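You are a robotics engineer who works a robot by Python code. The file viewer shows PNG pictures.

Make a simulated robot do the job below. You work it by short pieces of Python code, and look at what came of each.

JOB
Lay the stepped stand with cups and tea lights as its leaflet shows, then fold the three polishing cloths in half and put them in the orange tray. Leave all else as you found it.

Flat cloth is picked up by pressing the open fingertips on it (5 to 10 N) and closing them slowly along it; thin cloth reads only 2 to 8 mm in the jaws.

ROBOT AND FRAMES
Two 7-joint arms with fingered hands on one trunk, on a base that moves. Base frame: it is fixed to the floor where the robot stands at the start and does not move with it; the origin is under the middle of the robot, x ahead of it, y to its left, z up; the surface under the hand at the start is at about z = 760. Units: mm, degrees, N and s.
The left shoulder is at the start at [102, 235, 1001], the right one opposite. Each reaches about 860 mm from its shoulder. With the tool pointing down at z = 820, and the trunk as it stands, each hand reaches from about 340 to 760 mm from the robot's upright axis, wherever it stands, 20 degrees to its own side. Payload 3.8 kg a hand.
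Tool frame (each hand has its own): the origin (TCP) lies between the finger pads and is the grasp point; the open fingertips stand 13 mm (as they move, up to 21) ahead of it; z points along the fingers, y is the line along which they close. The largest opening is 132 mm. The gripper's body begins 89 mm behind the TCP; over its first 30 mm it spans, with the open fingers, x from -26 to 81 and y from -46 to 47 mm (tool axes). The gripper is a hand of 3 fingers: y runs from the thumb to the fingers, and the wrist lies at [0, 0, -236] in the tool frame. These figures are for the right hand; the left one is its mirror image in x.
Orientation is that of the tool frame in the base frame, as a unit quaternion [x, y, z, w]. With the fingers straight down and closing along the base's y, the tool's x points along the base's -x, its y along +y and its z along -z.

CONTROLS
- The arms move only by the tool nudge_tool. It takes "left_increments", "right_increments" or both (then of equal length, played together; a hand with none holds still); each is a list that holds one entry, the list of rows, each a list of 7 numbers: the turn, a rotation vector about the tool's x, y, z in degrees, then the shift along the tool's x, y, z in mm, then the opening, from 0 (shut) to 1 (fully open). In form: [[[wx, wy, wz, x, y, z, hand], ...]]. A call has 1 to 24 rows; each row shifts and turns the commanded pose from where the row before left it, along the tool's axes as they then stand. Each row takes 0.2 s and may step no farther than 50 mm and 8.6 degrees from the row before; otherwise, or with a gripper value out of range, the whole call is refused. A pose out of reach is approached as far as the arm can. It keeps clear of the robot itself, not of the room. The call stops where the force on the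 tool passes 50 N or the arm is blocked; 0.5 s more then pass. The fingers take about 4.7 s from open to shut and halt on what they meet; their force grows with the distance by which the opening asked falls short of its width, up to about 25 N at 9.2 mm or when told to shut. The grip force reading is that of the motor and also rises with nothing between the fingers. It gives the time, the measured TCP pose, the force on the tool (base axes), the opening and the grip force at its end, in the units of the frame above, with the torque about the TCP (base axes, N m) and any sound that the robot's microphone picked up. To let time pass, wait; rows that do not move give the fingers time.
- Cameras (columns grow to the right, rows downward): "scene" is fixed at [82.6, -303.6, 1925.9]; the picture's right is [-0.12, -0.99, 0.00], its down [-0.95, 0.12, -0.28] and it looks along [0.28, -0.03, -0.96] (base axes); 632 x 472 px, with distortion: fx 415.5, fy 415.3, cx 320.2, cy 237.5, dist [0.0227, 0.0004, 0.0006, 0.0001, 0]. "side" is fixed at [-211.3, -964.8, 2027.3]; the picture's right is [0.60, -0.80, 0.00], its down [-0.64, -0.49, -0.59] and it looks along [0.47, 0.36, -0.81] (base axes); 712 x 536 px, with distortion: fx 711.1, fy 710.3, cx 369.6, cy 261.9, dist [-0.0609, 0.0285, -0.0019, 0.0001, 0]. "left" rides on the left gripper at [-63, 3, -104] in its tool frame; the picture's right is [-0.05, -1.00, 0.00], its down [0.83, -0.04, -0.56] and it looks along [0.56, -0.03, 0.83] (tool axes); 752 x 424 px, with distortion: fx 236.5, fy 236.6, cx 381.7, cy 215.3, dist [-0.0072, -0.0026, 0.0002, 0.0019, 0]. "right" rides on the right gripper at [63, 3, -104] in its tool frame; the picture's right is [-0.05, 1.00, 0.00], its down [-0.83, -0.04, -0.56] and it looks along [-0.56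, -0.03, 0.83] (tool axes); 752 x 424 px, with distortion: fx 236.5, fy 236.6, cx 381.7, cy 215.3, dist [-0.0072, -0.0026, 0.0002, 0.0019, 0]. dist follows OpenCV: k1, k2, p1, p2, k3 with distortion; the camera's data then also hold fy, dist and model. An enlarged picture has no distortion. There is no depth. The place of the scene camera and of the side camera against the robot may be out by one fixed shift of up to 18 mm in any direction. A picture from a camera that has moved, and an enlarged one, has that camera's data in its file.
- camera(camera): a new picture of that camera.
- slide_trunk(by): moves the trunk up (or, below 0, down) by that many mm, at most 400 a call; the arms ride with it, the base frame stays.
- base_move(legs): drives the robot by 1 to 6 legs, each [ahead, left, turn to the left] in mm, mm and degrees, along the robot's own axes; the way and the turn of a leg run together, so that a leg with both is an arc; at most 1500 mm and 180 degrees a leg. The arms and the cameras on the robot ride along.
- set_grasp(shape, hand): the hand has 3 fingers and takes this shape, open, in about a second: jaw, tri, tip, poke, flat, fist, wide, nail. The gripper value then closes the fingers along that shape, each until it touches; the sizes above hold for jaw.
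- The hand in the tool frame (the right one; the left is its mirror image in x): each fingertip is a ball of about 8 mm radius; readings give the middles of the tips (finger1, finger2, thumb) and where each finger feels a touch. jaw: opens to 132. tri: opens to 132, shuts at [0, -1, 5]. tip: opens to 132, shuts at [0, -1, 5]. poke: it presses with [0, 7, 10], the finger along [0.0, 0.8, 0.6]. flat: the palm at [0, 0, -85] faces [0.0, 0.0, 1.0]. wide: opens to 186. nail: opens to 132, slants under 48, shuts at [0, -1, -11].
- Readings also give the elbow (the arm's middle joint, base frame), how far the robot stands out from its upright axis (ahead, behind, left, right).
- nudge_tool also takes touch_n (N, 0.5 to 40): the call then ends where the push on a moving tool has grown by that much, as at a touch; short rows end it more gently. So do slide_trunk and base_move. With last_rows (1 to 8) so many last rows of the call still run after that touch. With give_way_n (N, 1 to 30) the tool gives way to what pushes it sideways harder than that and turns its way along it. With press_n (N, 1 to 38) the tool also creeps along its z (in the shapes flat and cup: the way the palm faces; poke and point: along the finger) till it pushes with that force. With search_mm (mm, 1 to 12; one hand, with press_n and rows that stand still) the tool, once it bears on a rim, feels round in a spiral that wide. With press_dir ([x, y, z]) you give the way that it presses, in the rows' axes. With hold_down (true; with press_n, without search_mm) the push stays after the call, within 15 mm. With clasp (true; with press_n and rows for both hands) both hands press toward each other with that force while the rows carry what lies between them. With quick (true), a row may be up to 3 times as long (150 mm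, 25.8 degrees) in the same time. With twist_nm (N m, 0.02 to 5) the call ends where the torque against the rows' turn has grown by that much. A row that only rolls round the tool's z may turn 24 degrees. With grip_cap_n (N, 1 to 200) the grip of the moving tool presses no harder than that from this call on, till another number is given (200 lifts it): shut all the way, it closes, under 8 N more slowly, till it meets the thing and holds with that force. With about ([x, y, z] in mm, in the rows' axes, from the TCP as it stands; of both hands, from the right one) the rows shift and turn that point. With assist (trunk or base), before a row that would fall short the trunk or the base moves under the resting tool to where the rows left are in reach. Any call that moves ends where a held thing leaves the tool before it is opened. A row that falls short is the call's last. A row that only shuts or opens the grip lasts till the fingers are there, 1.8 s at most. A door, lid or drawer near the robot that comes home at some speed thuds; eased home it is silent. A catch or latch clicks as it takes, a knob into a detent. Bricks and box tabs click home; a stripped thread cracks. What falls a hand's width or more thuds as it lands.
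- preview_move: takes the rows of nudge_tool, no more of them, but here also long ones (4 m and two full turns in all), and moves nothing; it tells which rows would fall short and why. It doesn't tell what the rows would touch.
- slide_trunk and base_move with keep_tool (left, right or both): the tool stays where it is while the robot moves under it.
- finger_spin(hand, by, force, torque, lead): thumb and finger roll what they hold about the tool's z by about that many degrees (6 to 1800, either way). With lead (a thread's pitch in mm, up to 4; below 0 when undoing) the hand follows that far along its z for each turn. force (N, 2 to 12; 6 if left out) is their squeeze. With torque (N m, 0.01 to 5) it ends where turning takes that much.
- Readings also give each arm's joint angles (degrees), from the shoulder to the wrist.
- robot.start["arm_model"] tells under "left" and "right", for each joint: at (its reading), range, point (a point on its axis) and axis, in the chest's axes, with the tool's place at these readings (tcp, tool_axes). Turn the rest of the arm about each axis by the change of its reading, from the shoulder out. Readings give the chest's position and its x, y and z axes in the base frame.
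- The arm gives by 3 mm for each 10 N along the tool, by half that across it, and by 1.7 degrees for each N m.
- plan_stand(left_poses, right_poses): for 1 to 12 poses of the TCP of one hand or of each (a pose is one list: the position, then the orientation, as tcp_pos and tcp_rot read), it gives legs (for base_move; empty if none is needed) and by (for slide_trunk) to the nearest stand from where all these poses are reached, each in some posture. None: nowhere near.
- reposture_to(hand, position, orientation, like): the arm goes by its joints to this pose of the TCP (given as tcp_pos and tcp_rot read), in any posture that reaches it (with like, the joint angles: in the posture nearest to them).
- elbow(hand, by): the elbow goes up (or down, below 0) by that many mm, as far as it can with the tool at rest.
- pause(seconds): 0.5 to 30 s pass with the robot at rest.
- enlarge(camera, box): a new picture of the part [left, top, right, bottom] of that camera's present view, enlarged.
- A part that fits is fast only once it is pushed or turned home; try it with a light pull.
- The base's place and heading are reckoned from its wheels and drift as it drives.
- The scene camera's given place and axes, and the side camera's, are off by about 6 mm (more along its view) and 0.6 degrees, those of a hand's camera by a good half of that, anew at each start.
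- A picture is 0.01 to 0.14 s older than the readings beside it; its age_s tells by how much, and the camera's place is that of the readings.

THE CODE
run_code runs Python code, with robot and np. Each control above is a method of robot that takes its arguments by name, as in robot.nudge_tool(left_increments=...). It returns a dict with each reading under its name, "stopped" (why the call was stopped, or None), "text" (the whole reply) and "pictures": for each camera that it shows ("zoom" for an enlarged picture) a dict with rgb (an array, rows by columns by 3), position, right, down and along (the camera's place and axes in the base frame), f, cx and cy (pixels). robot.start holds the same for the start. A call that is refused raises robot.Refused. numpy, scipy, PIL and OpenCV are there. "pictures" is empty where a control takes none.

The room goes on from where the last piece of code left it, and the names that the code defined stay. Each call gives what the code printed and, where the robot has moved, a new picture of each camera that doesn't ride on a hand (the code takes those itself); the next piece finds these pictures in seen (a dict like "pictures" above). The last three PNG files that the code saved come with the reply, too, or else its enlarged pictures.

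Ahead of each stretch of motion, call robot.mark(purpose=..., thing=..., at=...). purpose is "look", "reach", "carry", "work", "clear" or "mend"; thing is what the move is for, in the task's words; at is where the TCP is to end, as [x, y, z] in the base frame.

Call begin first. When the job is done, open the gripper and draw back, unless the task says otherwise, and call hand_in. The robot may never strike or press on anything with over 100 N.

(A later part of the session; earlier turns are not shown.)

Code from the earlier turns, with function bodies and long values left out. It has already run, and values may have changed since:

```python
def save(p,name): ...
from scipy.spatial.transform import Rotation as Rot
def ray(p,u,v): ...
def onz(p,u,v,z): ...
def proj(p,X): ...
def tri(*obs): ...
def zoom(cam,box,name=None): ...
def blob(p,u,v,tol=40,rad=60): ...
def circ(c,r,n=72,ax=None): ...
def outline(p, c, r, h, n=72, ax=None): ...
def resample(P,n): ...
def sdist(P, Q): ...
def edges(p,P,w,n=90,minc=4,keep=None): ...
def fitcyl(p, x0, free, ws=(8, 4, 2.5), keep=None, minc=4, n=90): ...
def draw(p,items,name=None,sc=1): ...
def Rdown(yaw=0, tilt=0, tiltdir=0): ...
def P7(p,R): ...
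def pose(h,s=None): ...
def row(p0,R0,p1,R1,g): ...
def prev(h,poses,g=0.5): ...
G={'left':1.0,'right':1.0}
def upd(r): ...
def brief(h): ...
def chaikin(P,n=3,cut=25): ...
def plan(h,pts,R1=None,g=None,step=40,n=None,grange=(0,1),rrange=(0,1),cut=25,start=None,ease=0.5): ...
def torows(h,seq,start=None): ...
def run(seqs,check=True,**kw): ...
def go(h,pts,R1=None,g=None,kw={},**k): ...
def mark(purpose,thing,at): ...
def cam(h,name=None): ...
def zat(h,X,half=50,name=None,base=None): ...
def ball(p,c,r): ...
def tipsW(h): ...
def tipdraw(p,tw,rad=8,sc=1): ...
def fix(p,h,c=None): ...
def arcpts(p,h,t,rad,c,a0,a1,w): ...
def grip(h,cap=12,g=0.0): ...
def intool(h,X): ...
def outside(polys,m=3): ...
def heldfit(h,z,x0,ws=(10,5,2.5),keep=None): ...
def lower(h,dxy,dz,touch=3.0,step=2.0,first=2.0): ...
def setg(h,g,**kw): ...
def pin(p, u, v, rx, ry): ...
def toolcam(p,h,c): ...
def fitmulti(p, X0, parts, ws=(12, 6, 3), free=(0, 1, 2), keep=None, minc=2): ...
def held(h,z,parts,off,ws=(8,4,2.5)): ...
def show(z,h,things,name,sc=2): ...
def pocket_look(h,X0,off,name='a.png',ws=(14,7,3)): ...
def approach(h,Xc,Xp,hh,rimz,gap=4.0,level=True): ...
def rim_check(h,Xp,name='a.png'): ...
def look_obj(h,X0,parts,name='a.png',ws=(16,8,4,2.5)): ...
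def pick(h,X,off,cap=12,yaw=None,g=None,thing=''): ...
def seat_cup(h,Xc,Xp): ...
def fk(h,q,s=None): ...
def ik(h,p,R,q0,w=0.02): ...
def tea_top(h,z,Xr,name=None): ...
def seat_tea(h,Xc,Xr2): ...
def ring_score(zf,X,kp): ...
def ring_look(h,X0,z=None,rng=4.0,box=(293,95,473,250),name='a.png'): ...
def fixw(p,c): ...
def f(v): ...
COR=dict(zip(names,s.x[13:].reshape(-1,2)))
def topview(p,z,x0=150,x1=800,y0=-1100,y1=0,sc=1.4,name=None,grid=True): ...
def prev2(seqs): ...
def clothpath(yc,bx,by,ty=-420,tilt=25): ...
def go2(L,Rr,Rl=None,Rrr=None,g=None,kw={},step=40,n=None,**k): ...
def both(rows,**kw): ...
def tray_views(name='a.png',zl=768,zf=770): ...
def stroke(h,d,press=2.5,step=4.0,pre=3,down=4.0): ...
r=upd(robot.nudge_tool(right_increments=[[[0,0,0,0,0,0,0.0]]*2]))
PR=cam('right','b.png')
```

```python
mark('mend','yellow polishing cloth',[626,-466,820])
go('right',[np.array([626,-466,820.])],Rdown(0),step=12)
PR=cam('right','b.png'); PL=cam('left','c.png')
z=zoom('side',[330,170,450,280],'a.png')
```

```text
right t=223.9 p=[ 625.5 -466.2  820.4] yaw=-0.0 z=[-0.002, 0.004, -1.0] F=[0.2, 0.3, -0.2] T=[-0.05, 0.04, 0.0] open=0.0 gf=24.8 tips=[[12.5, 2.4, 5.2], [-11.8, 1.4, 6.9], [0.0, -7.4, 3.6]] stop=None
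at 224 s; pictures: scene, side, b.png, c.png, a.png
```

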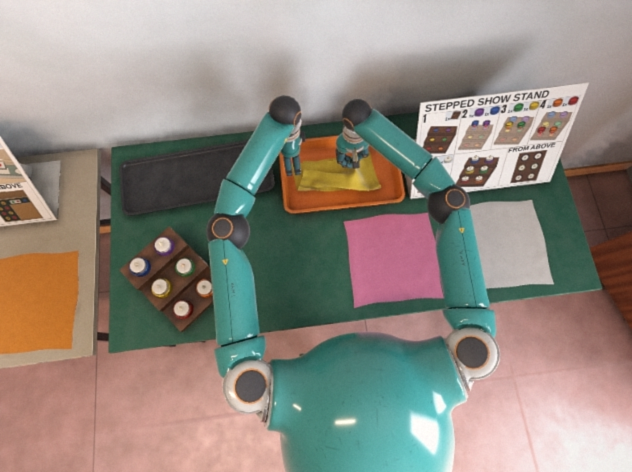

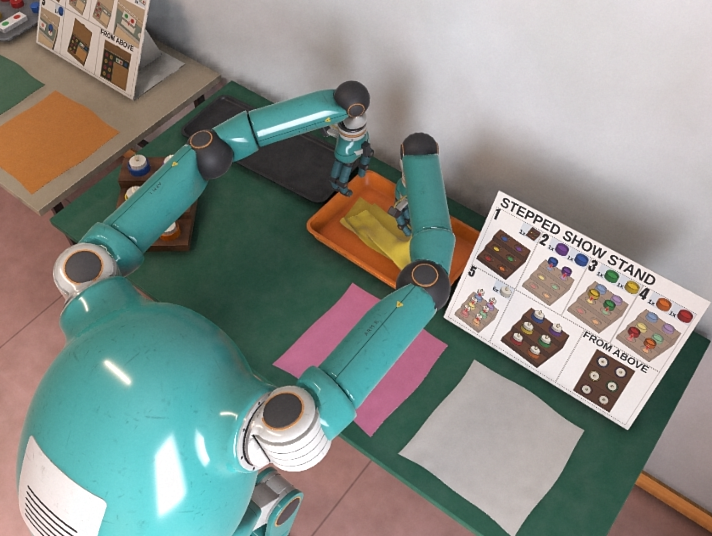

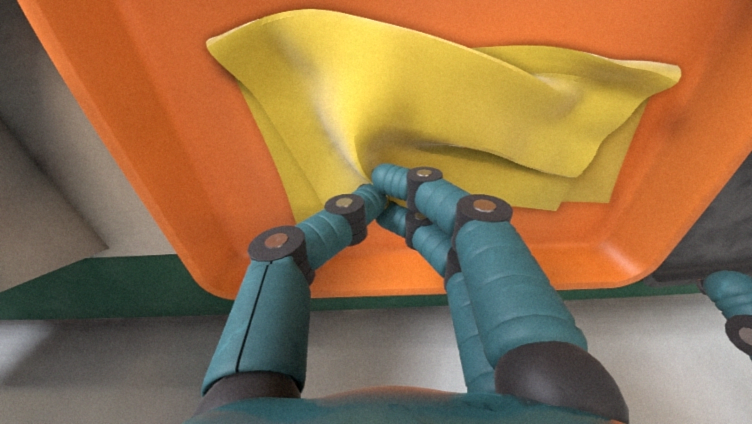

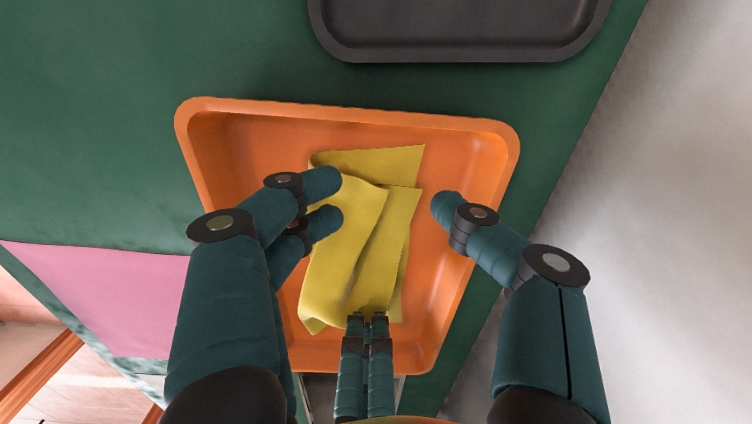

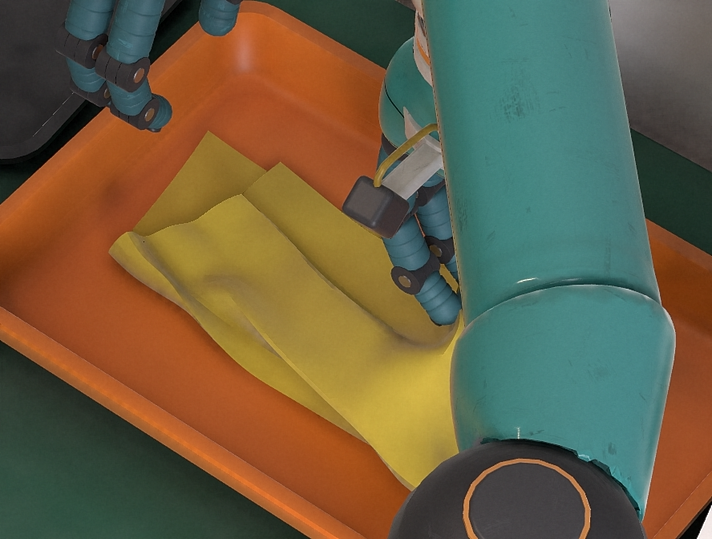

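```python
mark('mend','yellow polishing cloth',[545,-462,895])
go('right',[np.array([605,-465,870.]),np.array([545,-462,897.])],Rdown(0),step=18)
PR=cam('right','b.png'); PL=cam('left','c.png')
z=zoom('side',[300,140,460,290],'a.png')
```

```text
right t=226.3 p=[ 545.1 -461.4  896.3] yaw=0.0 z=[0.0, -0.006, -1.0] F=[0.4, 0.1, -0.3] T=[-0.01, 0.08, 0.0] open=0.0 gf=25.0 tips=[[12.5, 2.4, 5.2], [-11.8, 1.4, 6.9], [0.0, -7.4, 3.6]] stop=None
at 227 s; pictures: scene, side, b.png, c.png, a.png
```

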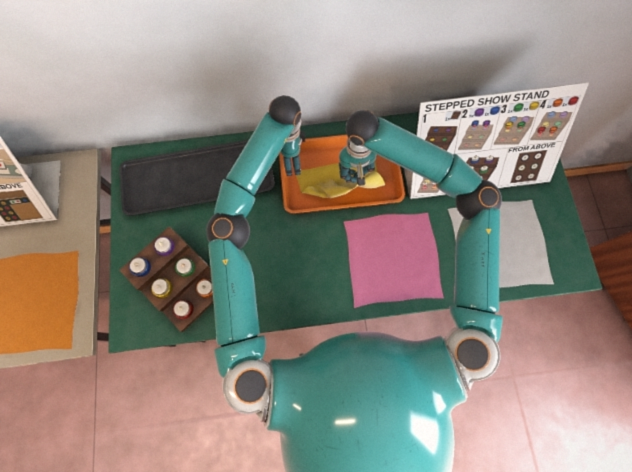

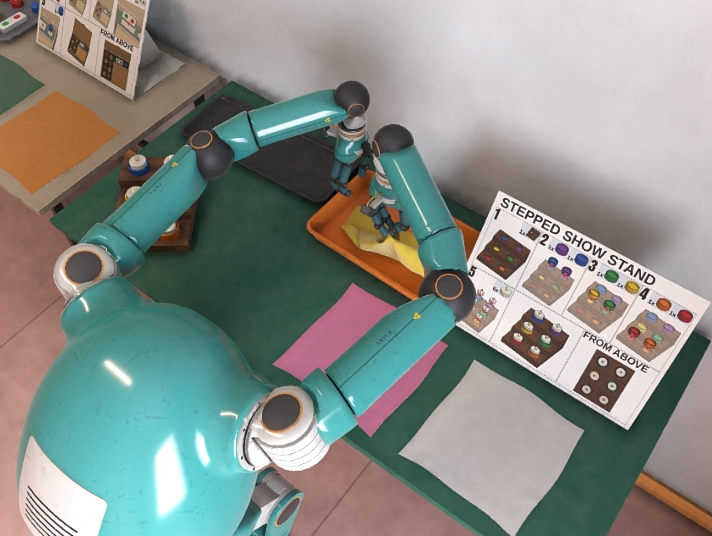

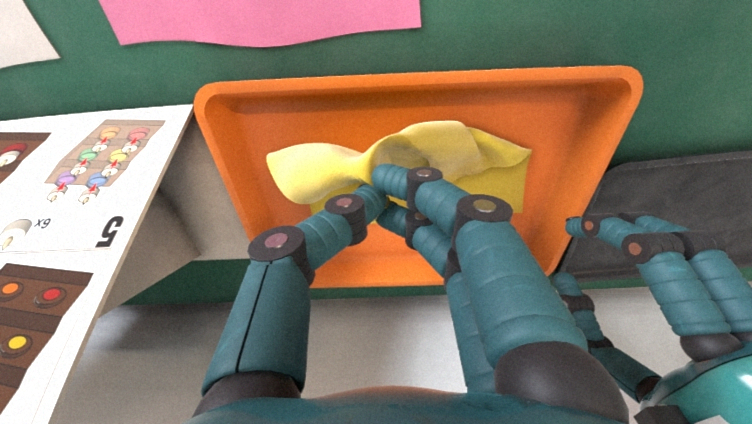

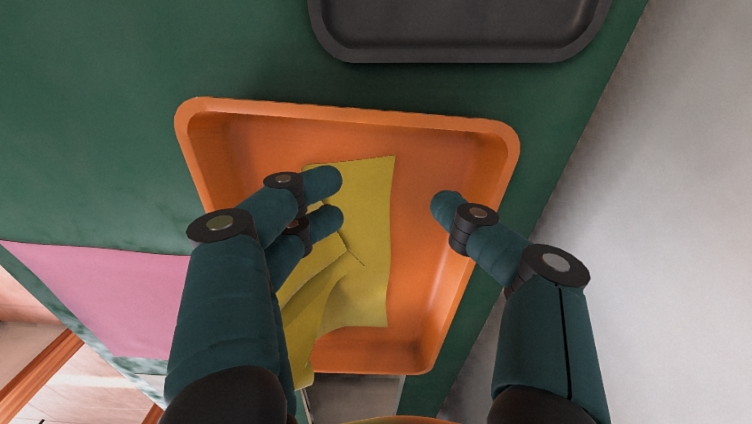

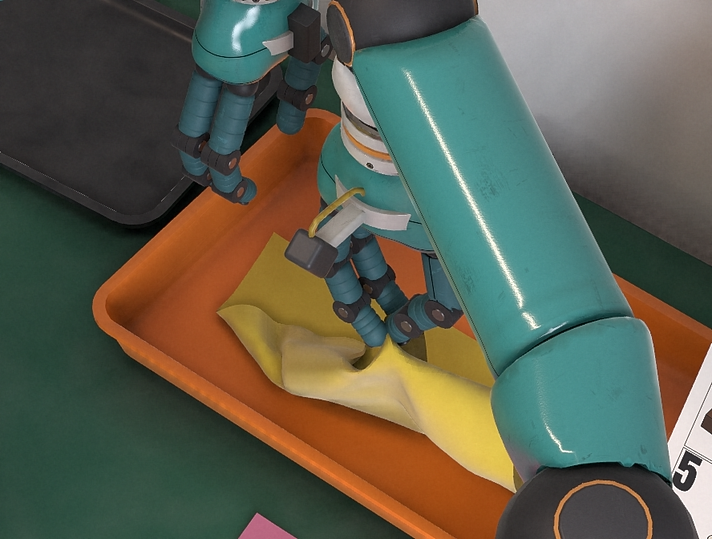

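```python
PL,PR=tray_views('a.png')
z=zoom('left',[250,130,450,420],'b.png')
z=zoom('scene',[285,140,400,215],'c.png')
q=fix(PL,'left')
for uv in [(395,155),(387,326),(305,165),(363,265)]:
    print(uv,onz(q,uv,768.5))
```

```text
Traceback (most recent call last):
  File "code97", line 6, in <module>
    print(uv,onz(q,uv,768.5))
             ~~~^^^^^^^^^^^^
TypeError: onz() missing 1 required positional argument: 'z'
at 227 s; pictures: a.png, b.png, c.png
```

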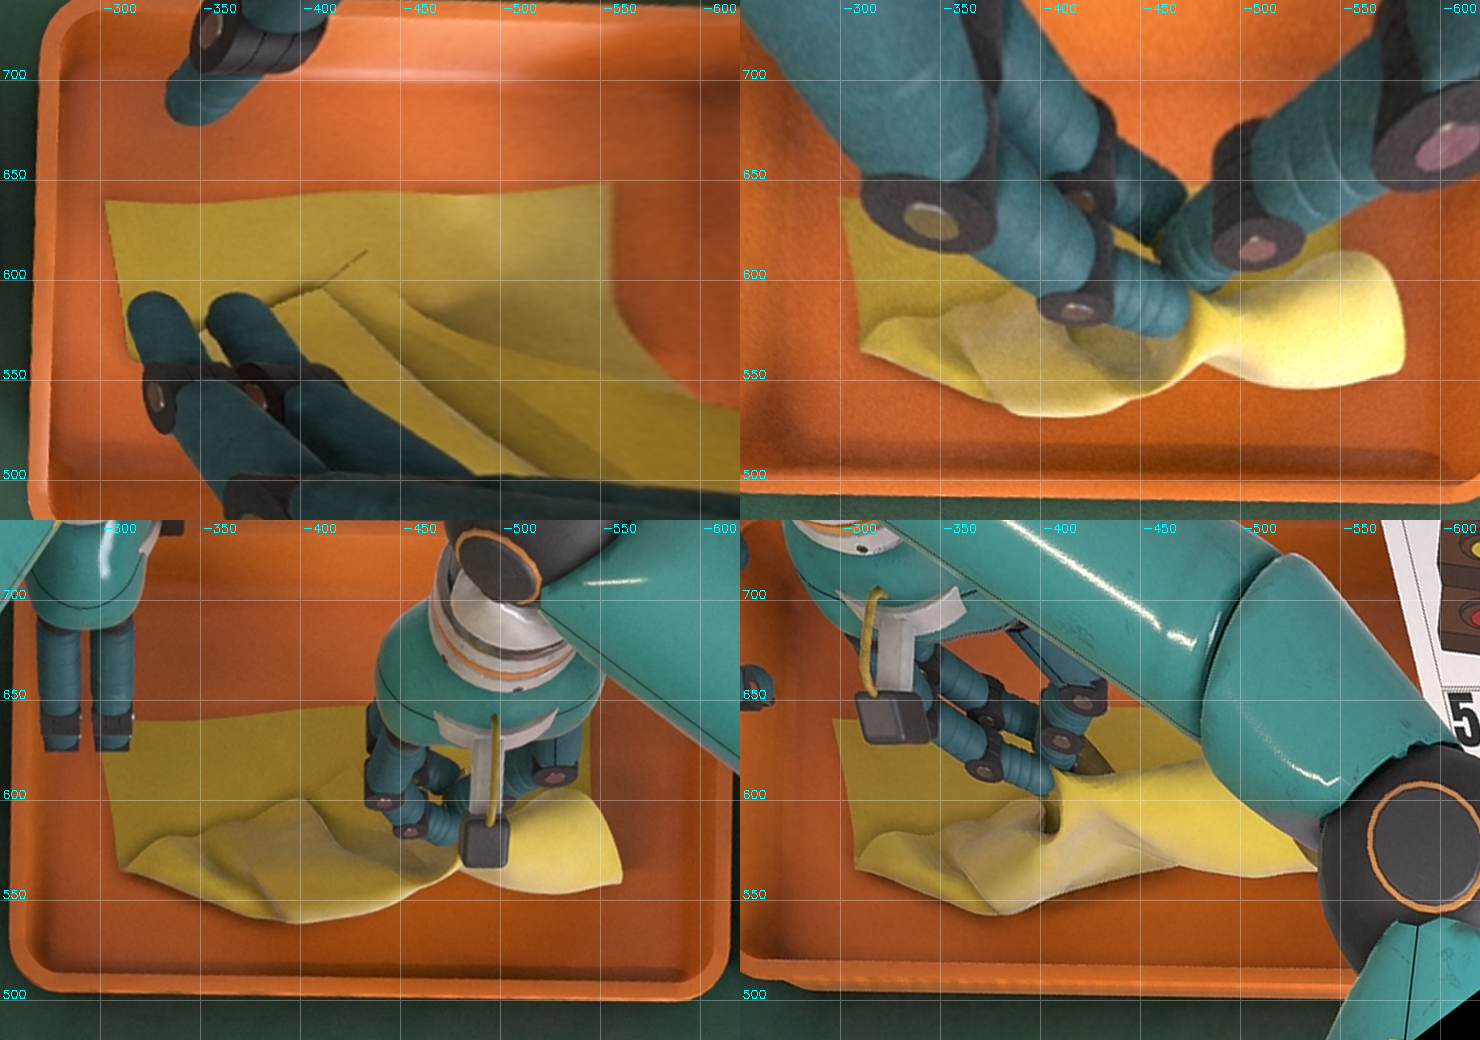

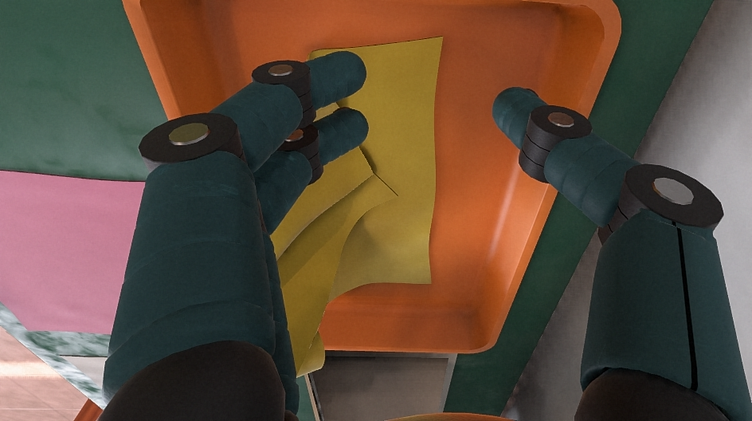

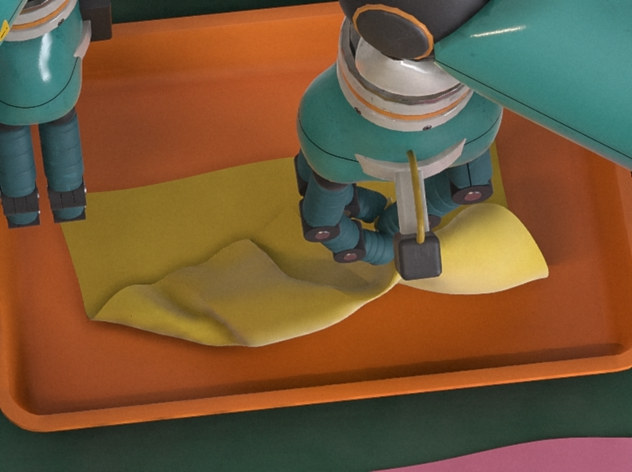

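```python
mark('mend','yellow polishing cloth',[462,-462,845])
go('right',[np.array([505,-462,878.]),np.array([462,-462,845.])],Rdown(0),step=18)
PL,PR=tray_views('a.png')
save(PL,'b.png')
z=zoom('scene',[275,135,410,235],'c.png')
```

```text
right t=228.4 p=[ 462.3 -462.   845.7] yaw=0.0 z=[0.004, 0.004, -1.0] F=[0.3, 0.4, -0.3] T=[-0.06, 0.05, 0.01] open=0.0 gf=25.0 tips=[[12.5, 2.4, 5.2], [-11.8, 1.4, 6.9], [0.0, -7.4, 3.6]] stop=None
at 229 s; pictures: scene, side, a.png, b.png, c.png
```

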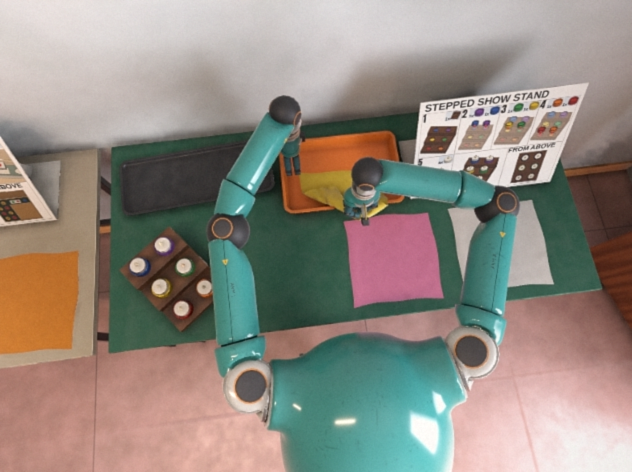

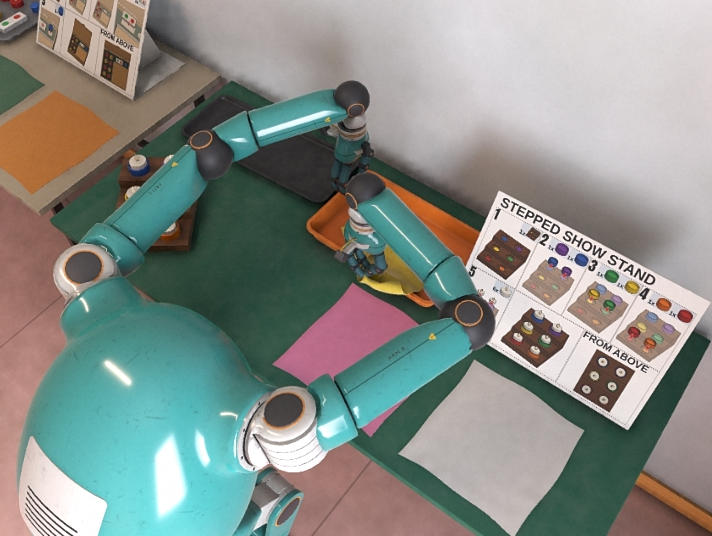

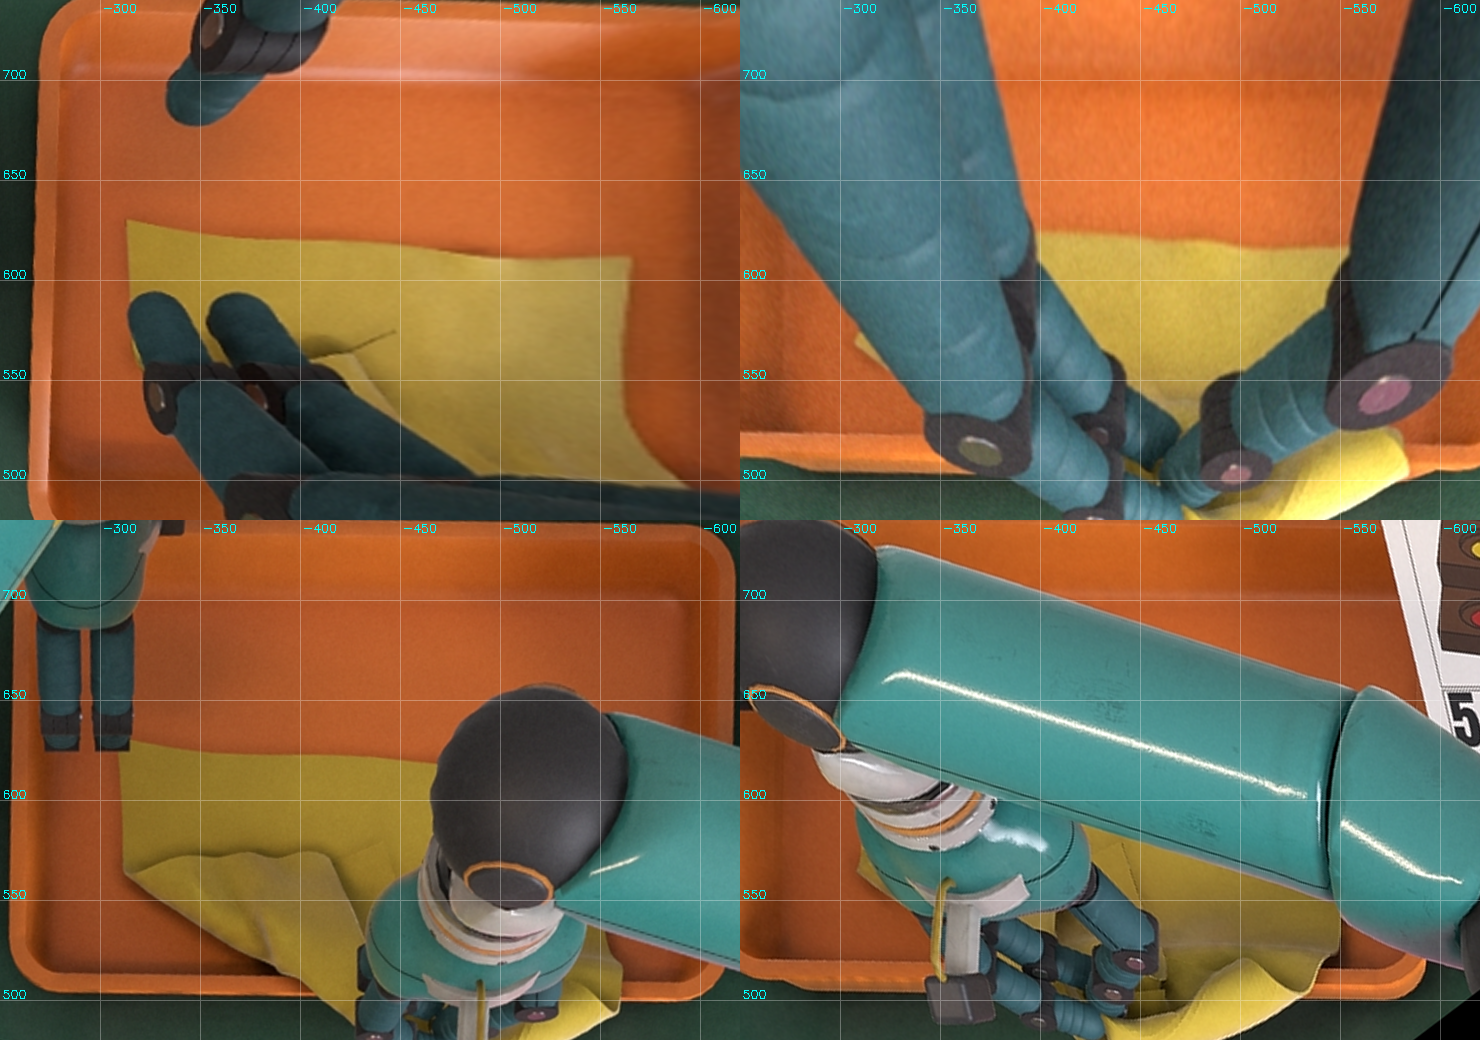

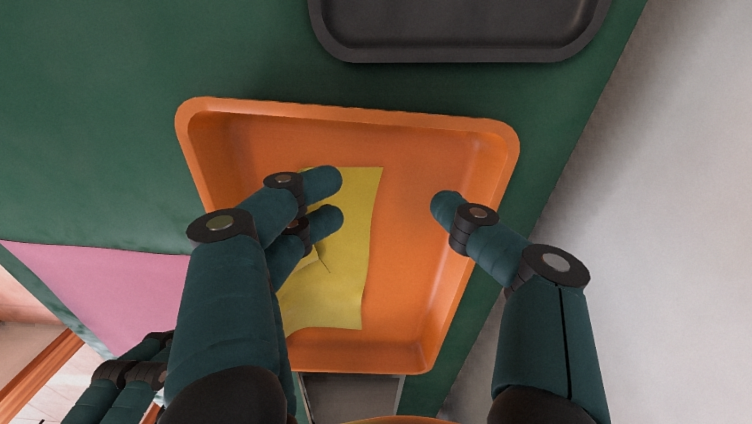

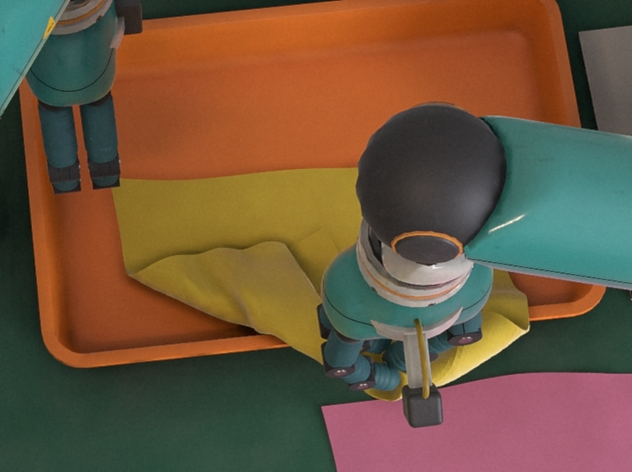

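```python
def Rpinch(yaw,roll=-1.2): return Rdown(yaw)*Rot.from_euler('x',roll,degrees=True)
R=Rpinch(95); print(R.apply([0,-28,4]),R.apply([0,26,5]))
mark('mend','yellow polishing cloth',[594,-335.5,782])
g=37/132
go('left',[np.array([596,-334,815.]),np.array([594,-335.5,789.])],R,g=g,step=25,cut=15)
r=upd(robot.nudge_tool(left_increments=[[[0,0,0,0,0,2,g]]*2+[[0,0,0,0,0,0,g]]*4],press_n=7)); print(brief('left'))
print(r['text'][:1200])
PL=cam('left','b.png')
z=zoom('left',[290,110,470,260],'a.png')
```

```text
[27.8  2.4 -4.6] [-26.   -2.3  -4.5]
left t=230.0 p=[ 593.9 -336.1  788.6] yaw=-265.2 z=[-0.02, 0.002, -1.0] F=[0.2, 0.1, 0.2] T=[-0.02, 0.03, -0.01] open=37.2 gf=0.1 tips=[[-11.6, 26.9, 5.6], [12.6, 25.6, 5.1], [-0.8, -27.4, 3.7]] stop=None
left t=231.4 p=[ 594.3 -335.2  783.3] yaw=-265.1 z=[-0.011, 0.002, -1.0] F=[0.2, 1.0, 8.4] T=[0.0, -0.2, 0.02] open=36.7 gf=0.1 tips=[[-11.6, 26.9, 5.6], [11.7, 26.9, 5.4], [-0.8, -27.4, 3.7]] stop=None
time_s: 231.4
left_tcp_pos: [594.3, -335.2, 783.3]
left_tcp_rot: [0.737, -0.676, -0.005, 0.003]
left_ft_force: [0.2, 1.0, 8.4]
left_mean force: [0.58, 0.86, 8.13]
left_wrist_torque: [0.0, -0.2, 0.02]
left_opening: 36.7
left_gripper_force: 0.1
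left_shape: jaw
left_fingertips: [[-11.6, 26.9, 5.6], [11.7, 26.9, 5.4], [-0.8, -27.4, 3.7]]
left_joint angles: [119.4, 35.8, -72.2, 59.6, -90.5, 93.0, 54.6]
left_elbow: [382.9, -128.0, 1007.0]
right_tcp_pos: [461.5, -462.2, 845.0]
right_tcp_rot: [0.0, 1.0, 0.002, 0.002]
right_ft_force: [-0.1, 0.3, -0.1]
right_mean force: [0.17, 0.14, -0.17]
right_wrist_torque: [-0.06, -0.01, 0.0]
right_opening: 0.0
right_gripper_force: 25.1
right_shape: jaw
right_fingertips: [[12.5, 2.4, 5.2], [-11.8, 1.4, 6.9], [0.0, -7.4, 3.6]]
right_joint angles: [120.5, 54.4, -68.1, 102.2, 97.6, -96.6, -14.1]
right_elbow: [360.8, -742.1, 1041.8]
left joints allow a turn about the tool's z of: [220.0, -110.0]
trunk travel left (down, up): [-298.0, 184.0]
robot x, y, heading: [-42.6, -387.1, 0.2]
stands out: [710.0, 290.0, 330.0, 420.0]
chest position: [13.7, -388.8, 998.9]
chest axes: [[0.8418, 0.0052, -0.5397], [-0.0062, 1.0, 0.0], [0.5397, 0.0033, 0.8419]]
at 231 s; pictures: scene, side, b.png, a.png
```

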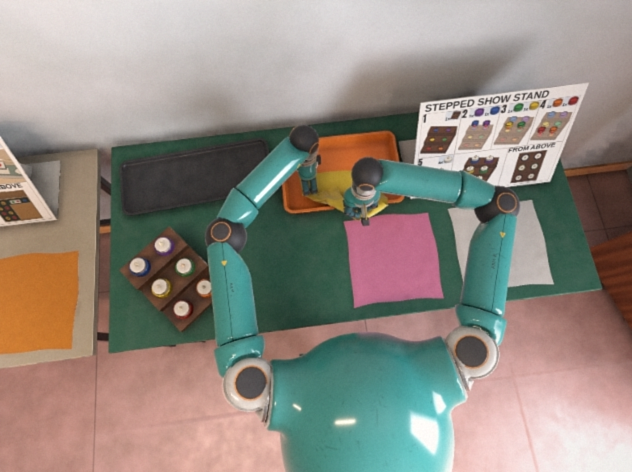

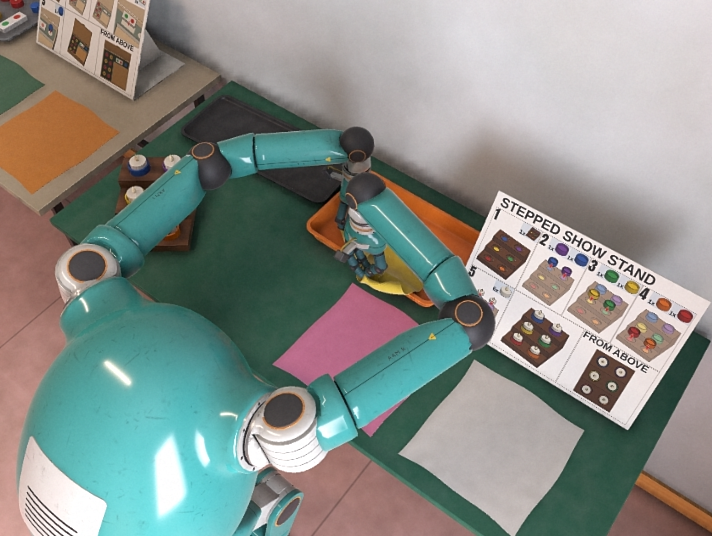

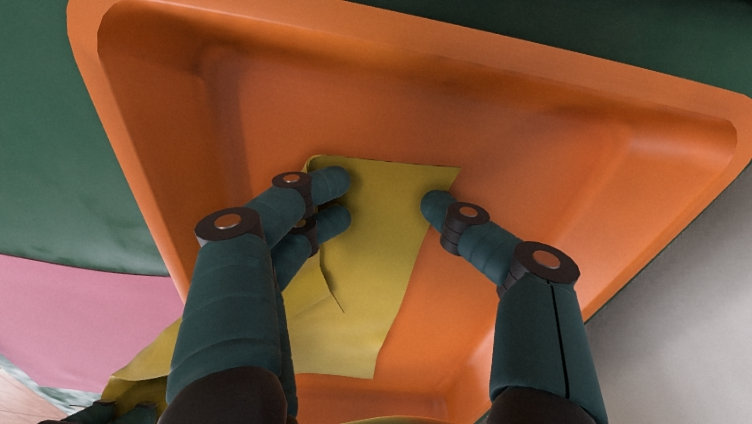

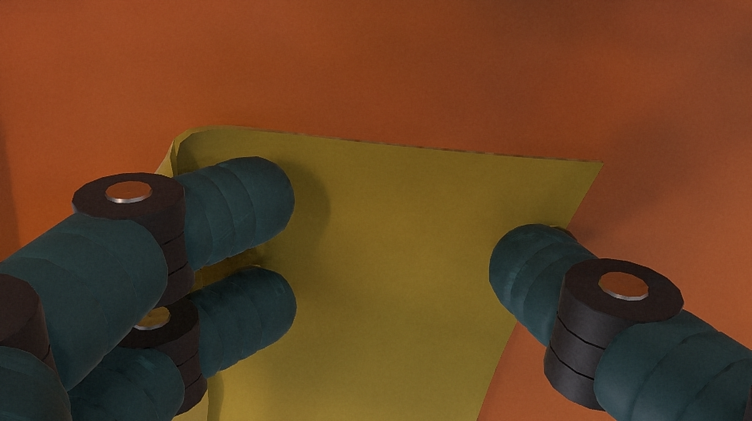

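```python
g=G['left']
r=upd(robot.nudge_tool(left_increments=[[[0.8,0,0,0,0,0,g]]*2+[[0,0,0,0,0,0,g]]*2],press_n=7)); print(brief('left'))
print([l for l in r['text'].split('\n') if 'touch' in l or 'mean' in l])
z=zoom('left',[290,110,470,260],'a.png')
```

```text
left t=232.5 p=[ 593.8 -335.3  783.1] yaw=-265.1 z=[0.003, 0.0, -1.0] F=[-0.9, 0.0, 7.3] T=[-0.04, 0.14, 0.01] open=38.1 gf=0.0 tips=[[-12.7, 25.5, 4.8], [11.7, 26.9, 5.4], [0.4, -27.7, 5.0]] stop=None
['left_mean force: [-0.96, 0.06, 6.96]', 'right_mean force: [0.21, 0.1, -0.22]']
at 233 s; pictures: scene, side, a.png
```

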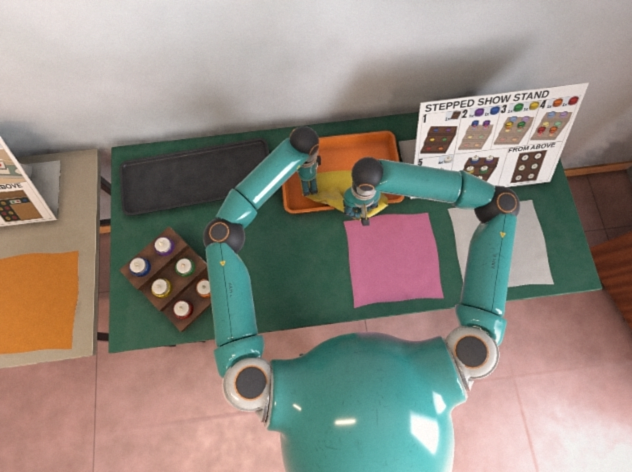

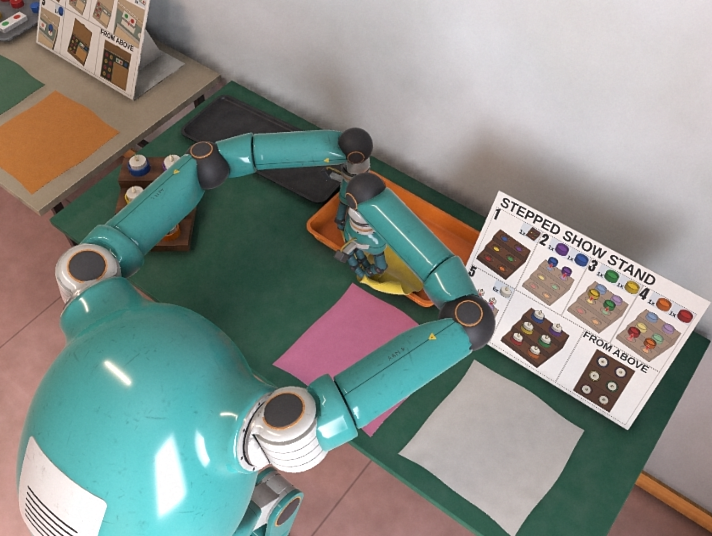

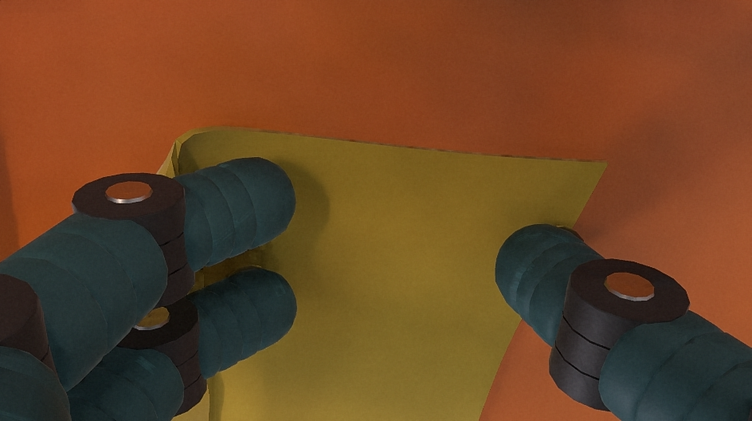

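```python
r=upd(robot.nudge_tool(left_increments=[[[-0.3,0,0,0,0,0,0.0]]+[[0,0,0,0,0,0,0.0]]*2],press_n=7)); G['left']=0; print(brief('left'))
print([l for l in r['text'].split('\n') if 'touch' in l or 'mean' in l or 'stop' in l])
z=zoom('left',[290,110,470,260],'a.png')
PL=cam('left','b.png')
z=zoom('scene',[275,135,410,235],'c.png')
```

```text
left t=233.6 p=[ 594.7 -335.4  783.1] yaw=-265.1 z=[0.008, 0.0, -1.0] F=[0.2, 0.4, 6.2] T=[-0.07, -0.01, -0.01] open=16.5 gf=0.0 tips=[[-12.2, 16.5, 4.9], [12.4, 16.6, 4.9], [-0.3, -15.9, 4.1]] stop=None
['left_mean force: [-0.02, 0.21, 6.51]', 'right_mean force: [0.26, 0.12, -0.22]']
at 235 s; pictures: scene, side, a.png, b.png, c.png
```

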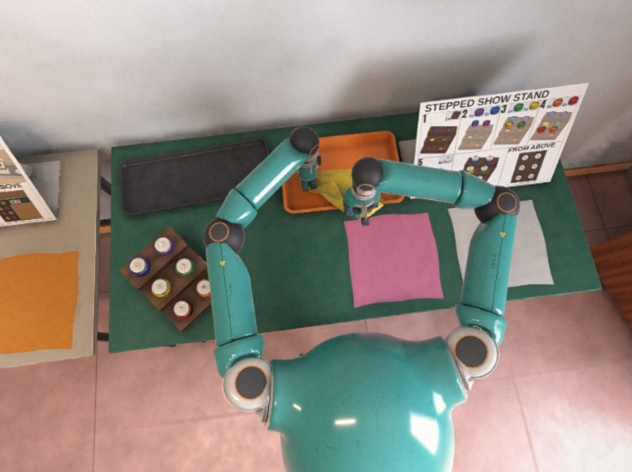

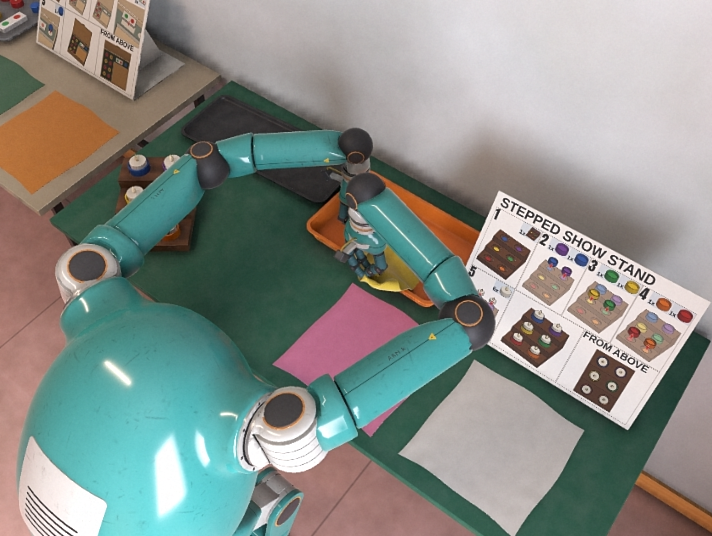

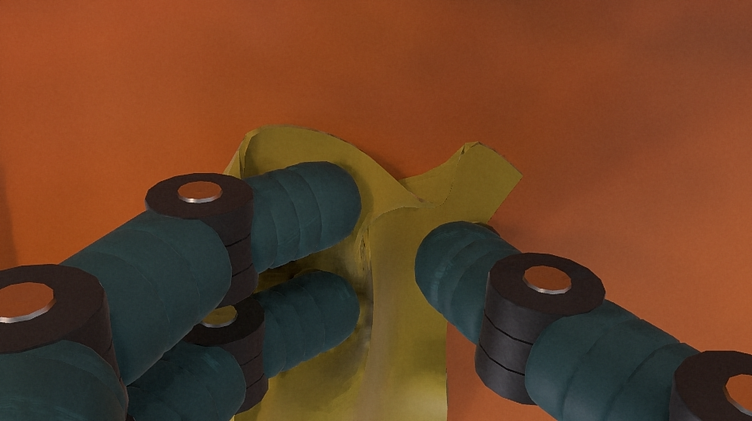

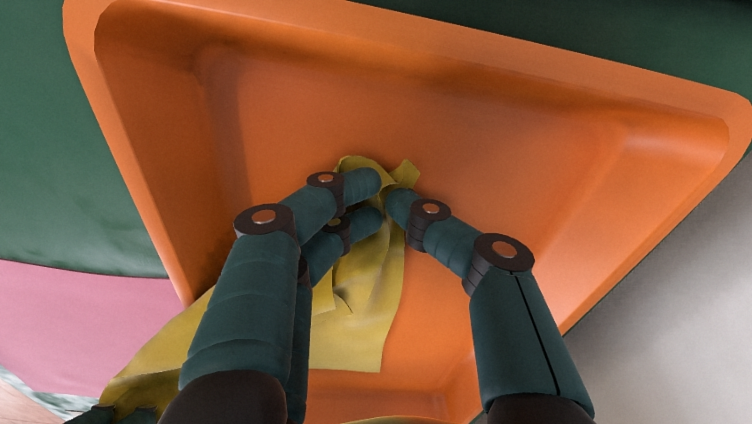

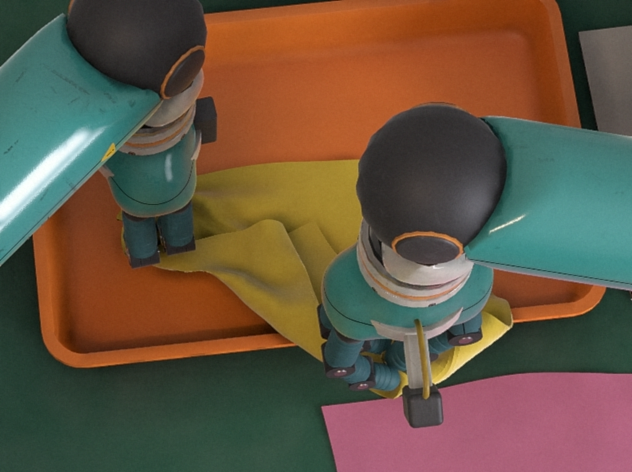

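```python
r=upd(robot.camera(camera='left')); print(brief('left'))
z=zoom('left',[320,130,450,250],'b.png')
PL,PR=tray_views('a.png')
```

```text
left t=233.6 p=[ 594.7 -335.4  783.1] yaw=-265.1 z=[0.008, 0.0, -1.0] F=[0.2, 0.4, 6.2] T=[-0.07, -0.01, -0.01] open=16.5 gf=0.0 tips=[[-12.2, 16.5, 4.9], [12.4, 16.6, 4.9], [-0.3, -15.9, 4.1]] stop=None
at 235 s; pictures: b.png, a.png
```

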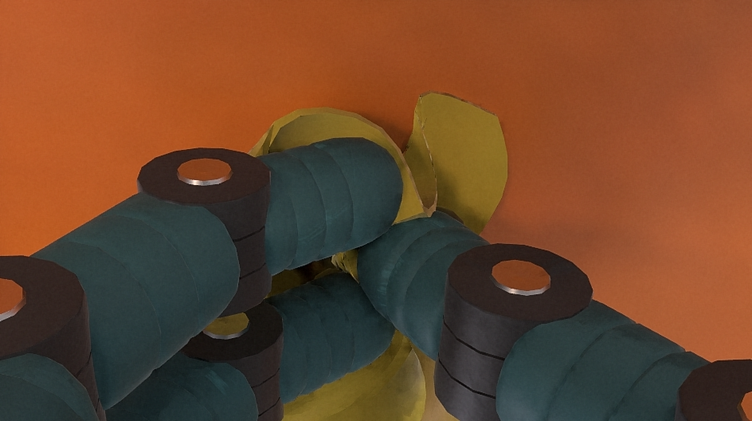

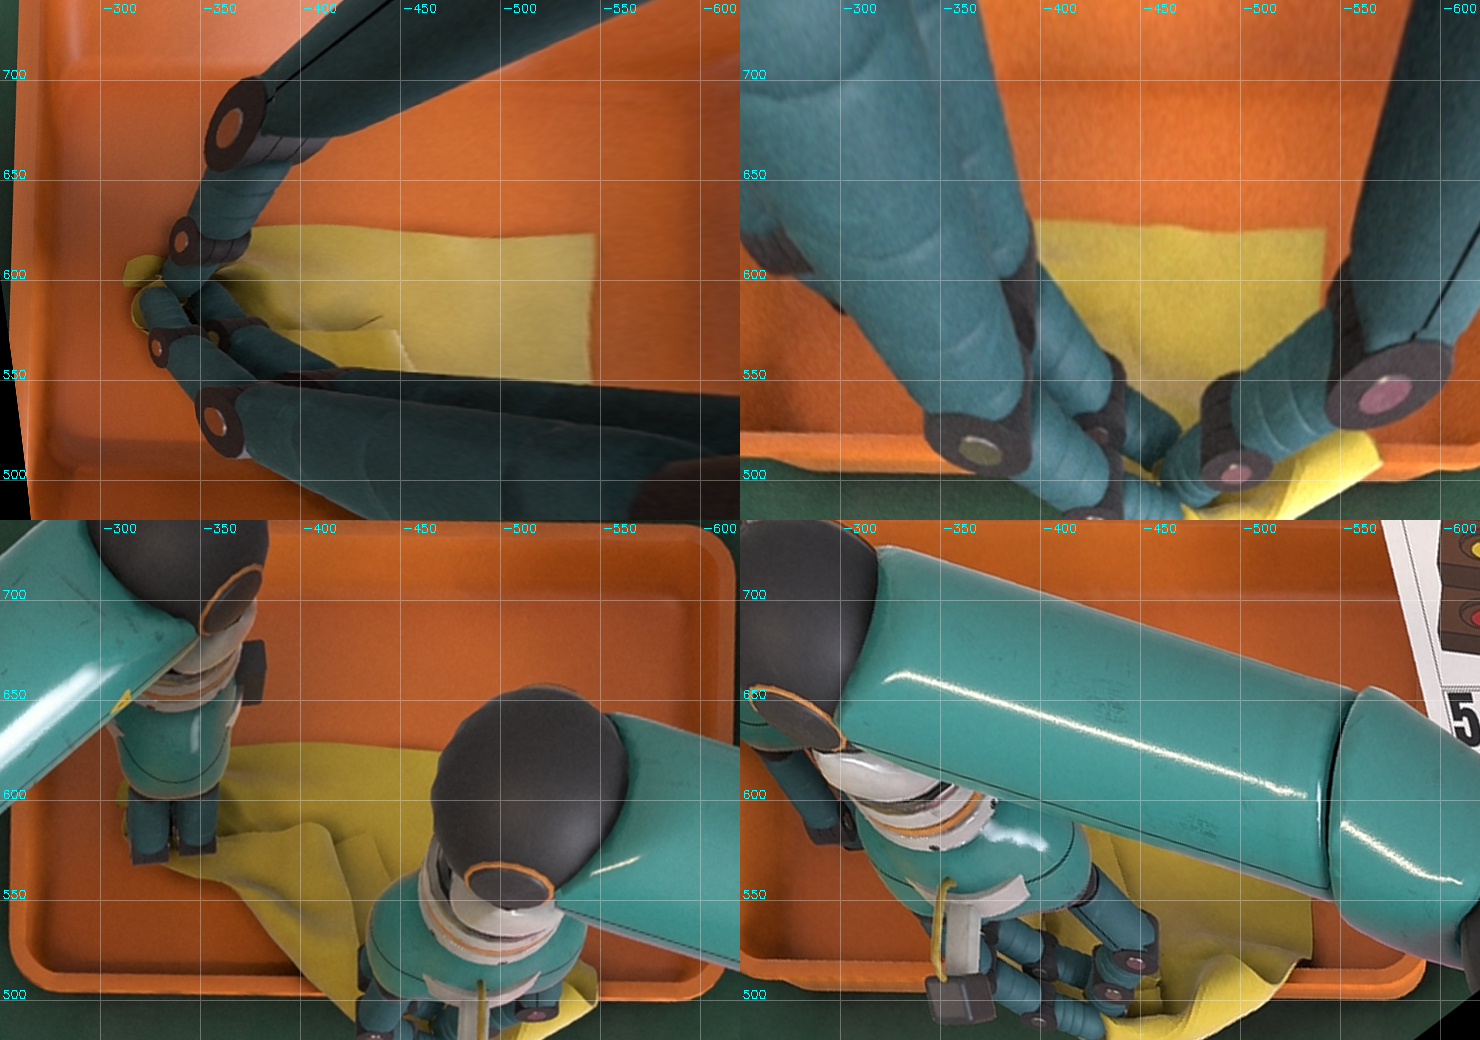

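```python
mark('mend','yellow polishing cloth',[592,-518,783])
g=39/132
setg('right',26/132)
go('right',[np.array([470,-465,890.]),np.array([585,-515,885.]),np.array([592,-518,822.])],Rpinch(87,0),g=g,step=30,cut=30,grange=(0,0.5),rrange=(0.12,0.9))
print(brief('left'))
PL,PR=tray_views('a.png'); save(PR,'b.png')
```

```text
right t=236.4 p=[ 461.4 -462.3  845.2] yaw=0.1 z=[0.004, 0.004, -1.0] F=[0.1, 0.0, -0.3] T=[0.0, 0.03, 0.0] open=28.0 gf=0.0 tips=[[11.7, 22.2, 5.1], [-11.9, 21.7, 5.4], [0.3, -23.3, 4.1]] stop=None
right t=240.8 p=[ 591.9 -518.   821.4] yaw=86.9 z=[-0.004, -0.001, -1.0] F=[0.2, -0.3, -0.1] T=[0.05, 0.05, 0.0] open=38.1 gf=0.0 tips=[[11.5, 27.6, 5.6], [-11.6, 27.2, 4.5], [0.1, -27.8, 3.8]] stop=None
left t=240.8 p=[ 594.1 -335.7  783.3] yaw=-265.1 z=[0.006, 0.0, -1.0] F=[-0.1, 0.0, 7.2] T=[0.03, 0.05, 0.0] open=0.0 gf=25.2 tips=[[-12.6, 4.9, 4.0], [12.1, 4.6, 5.2], [-0.2, -5.0, 3.2]] stop=None
at 241 s; pictures: scene, side, a.png, b.png
```

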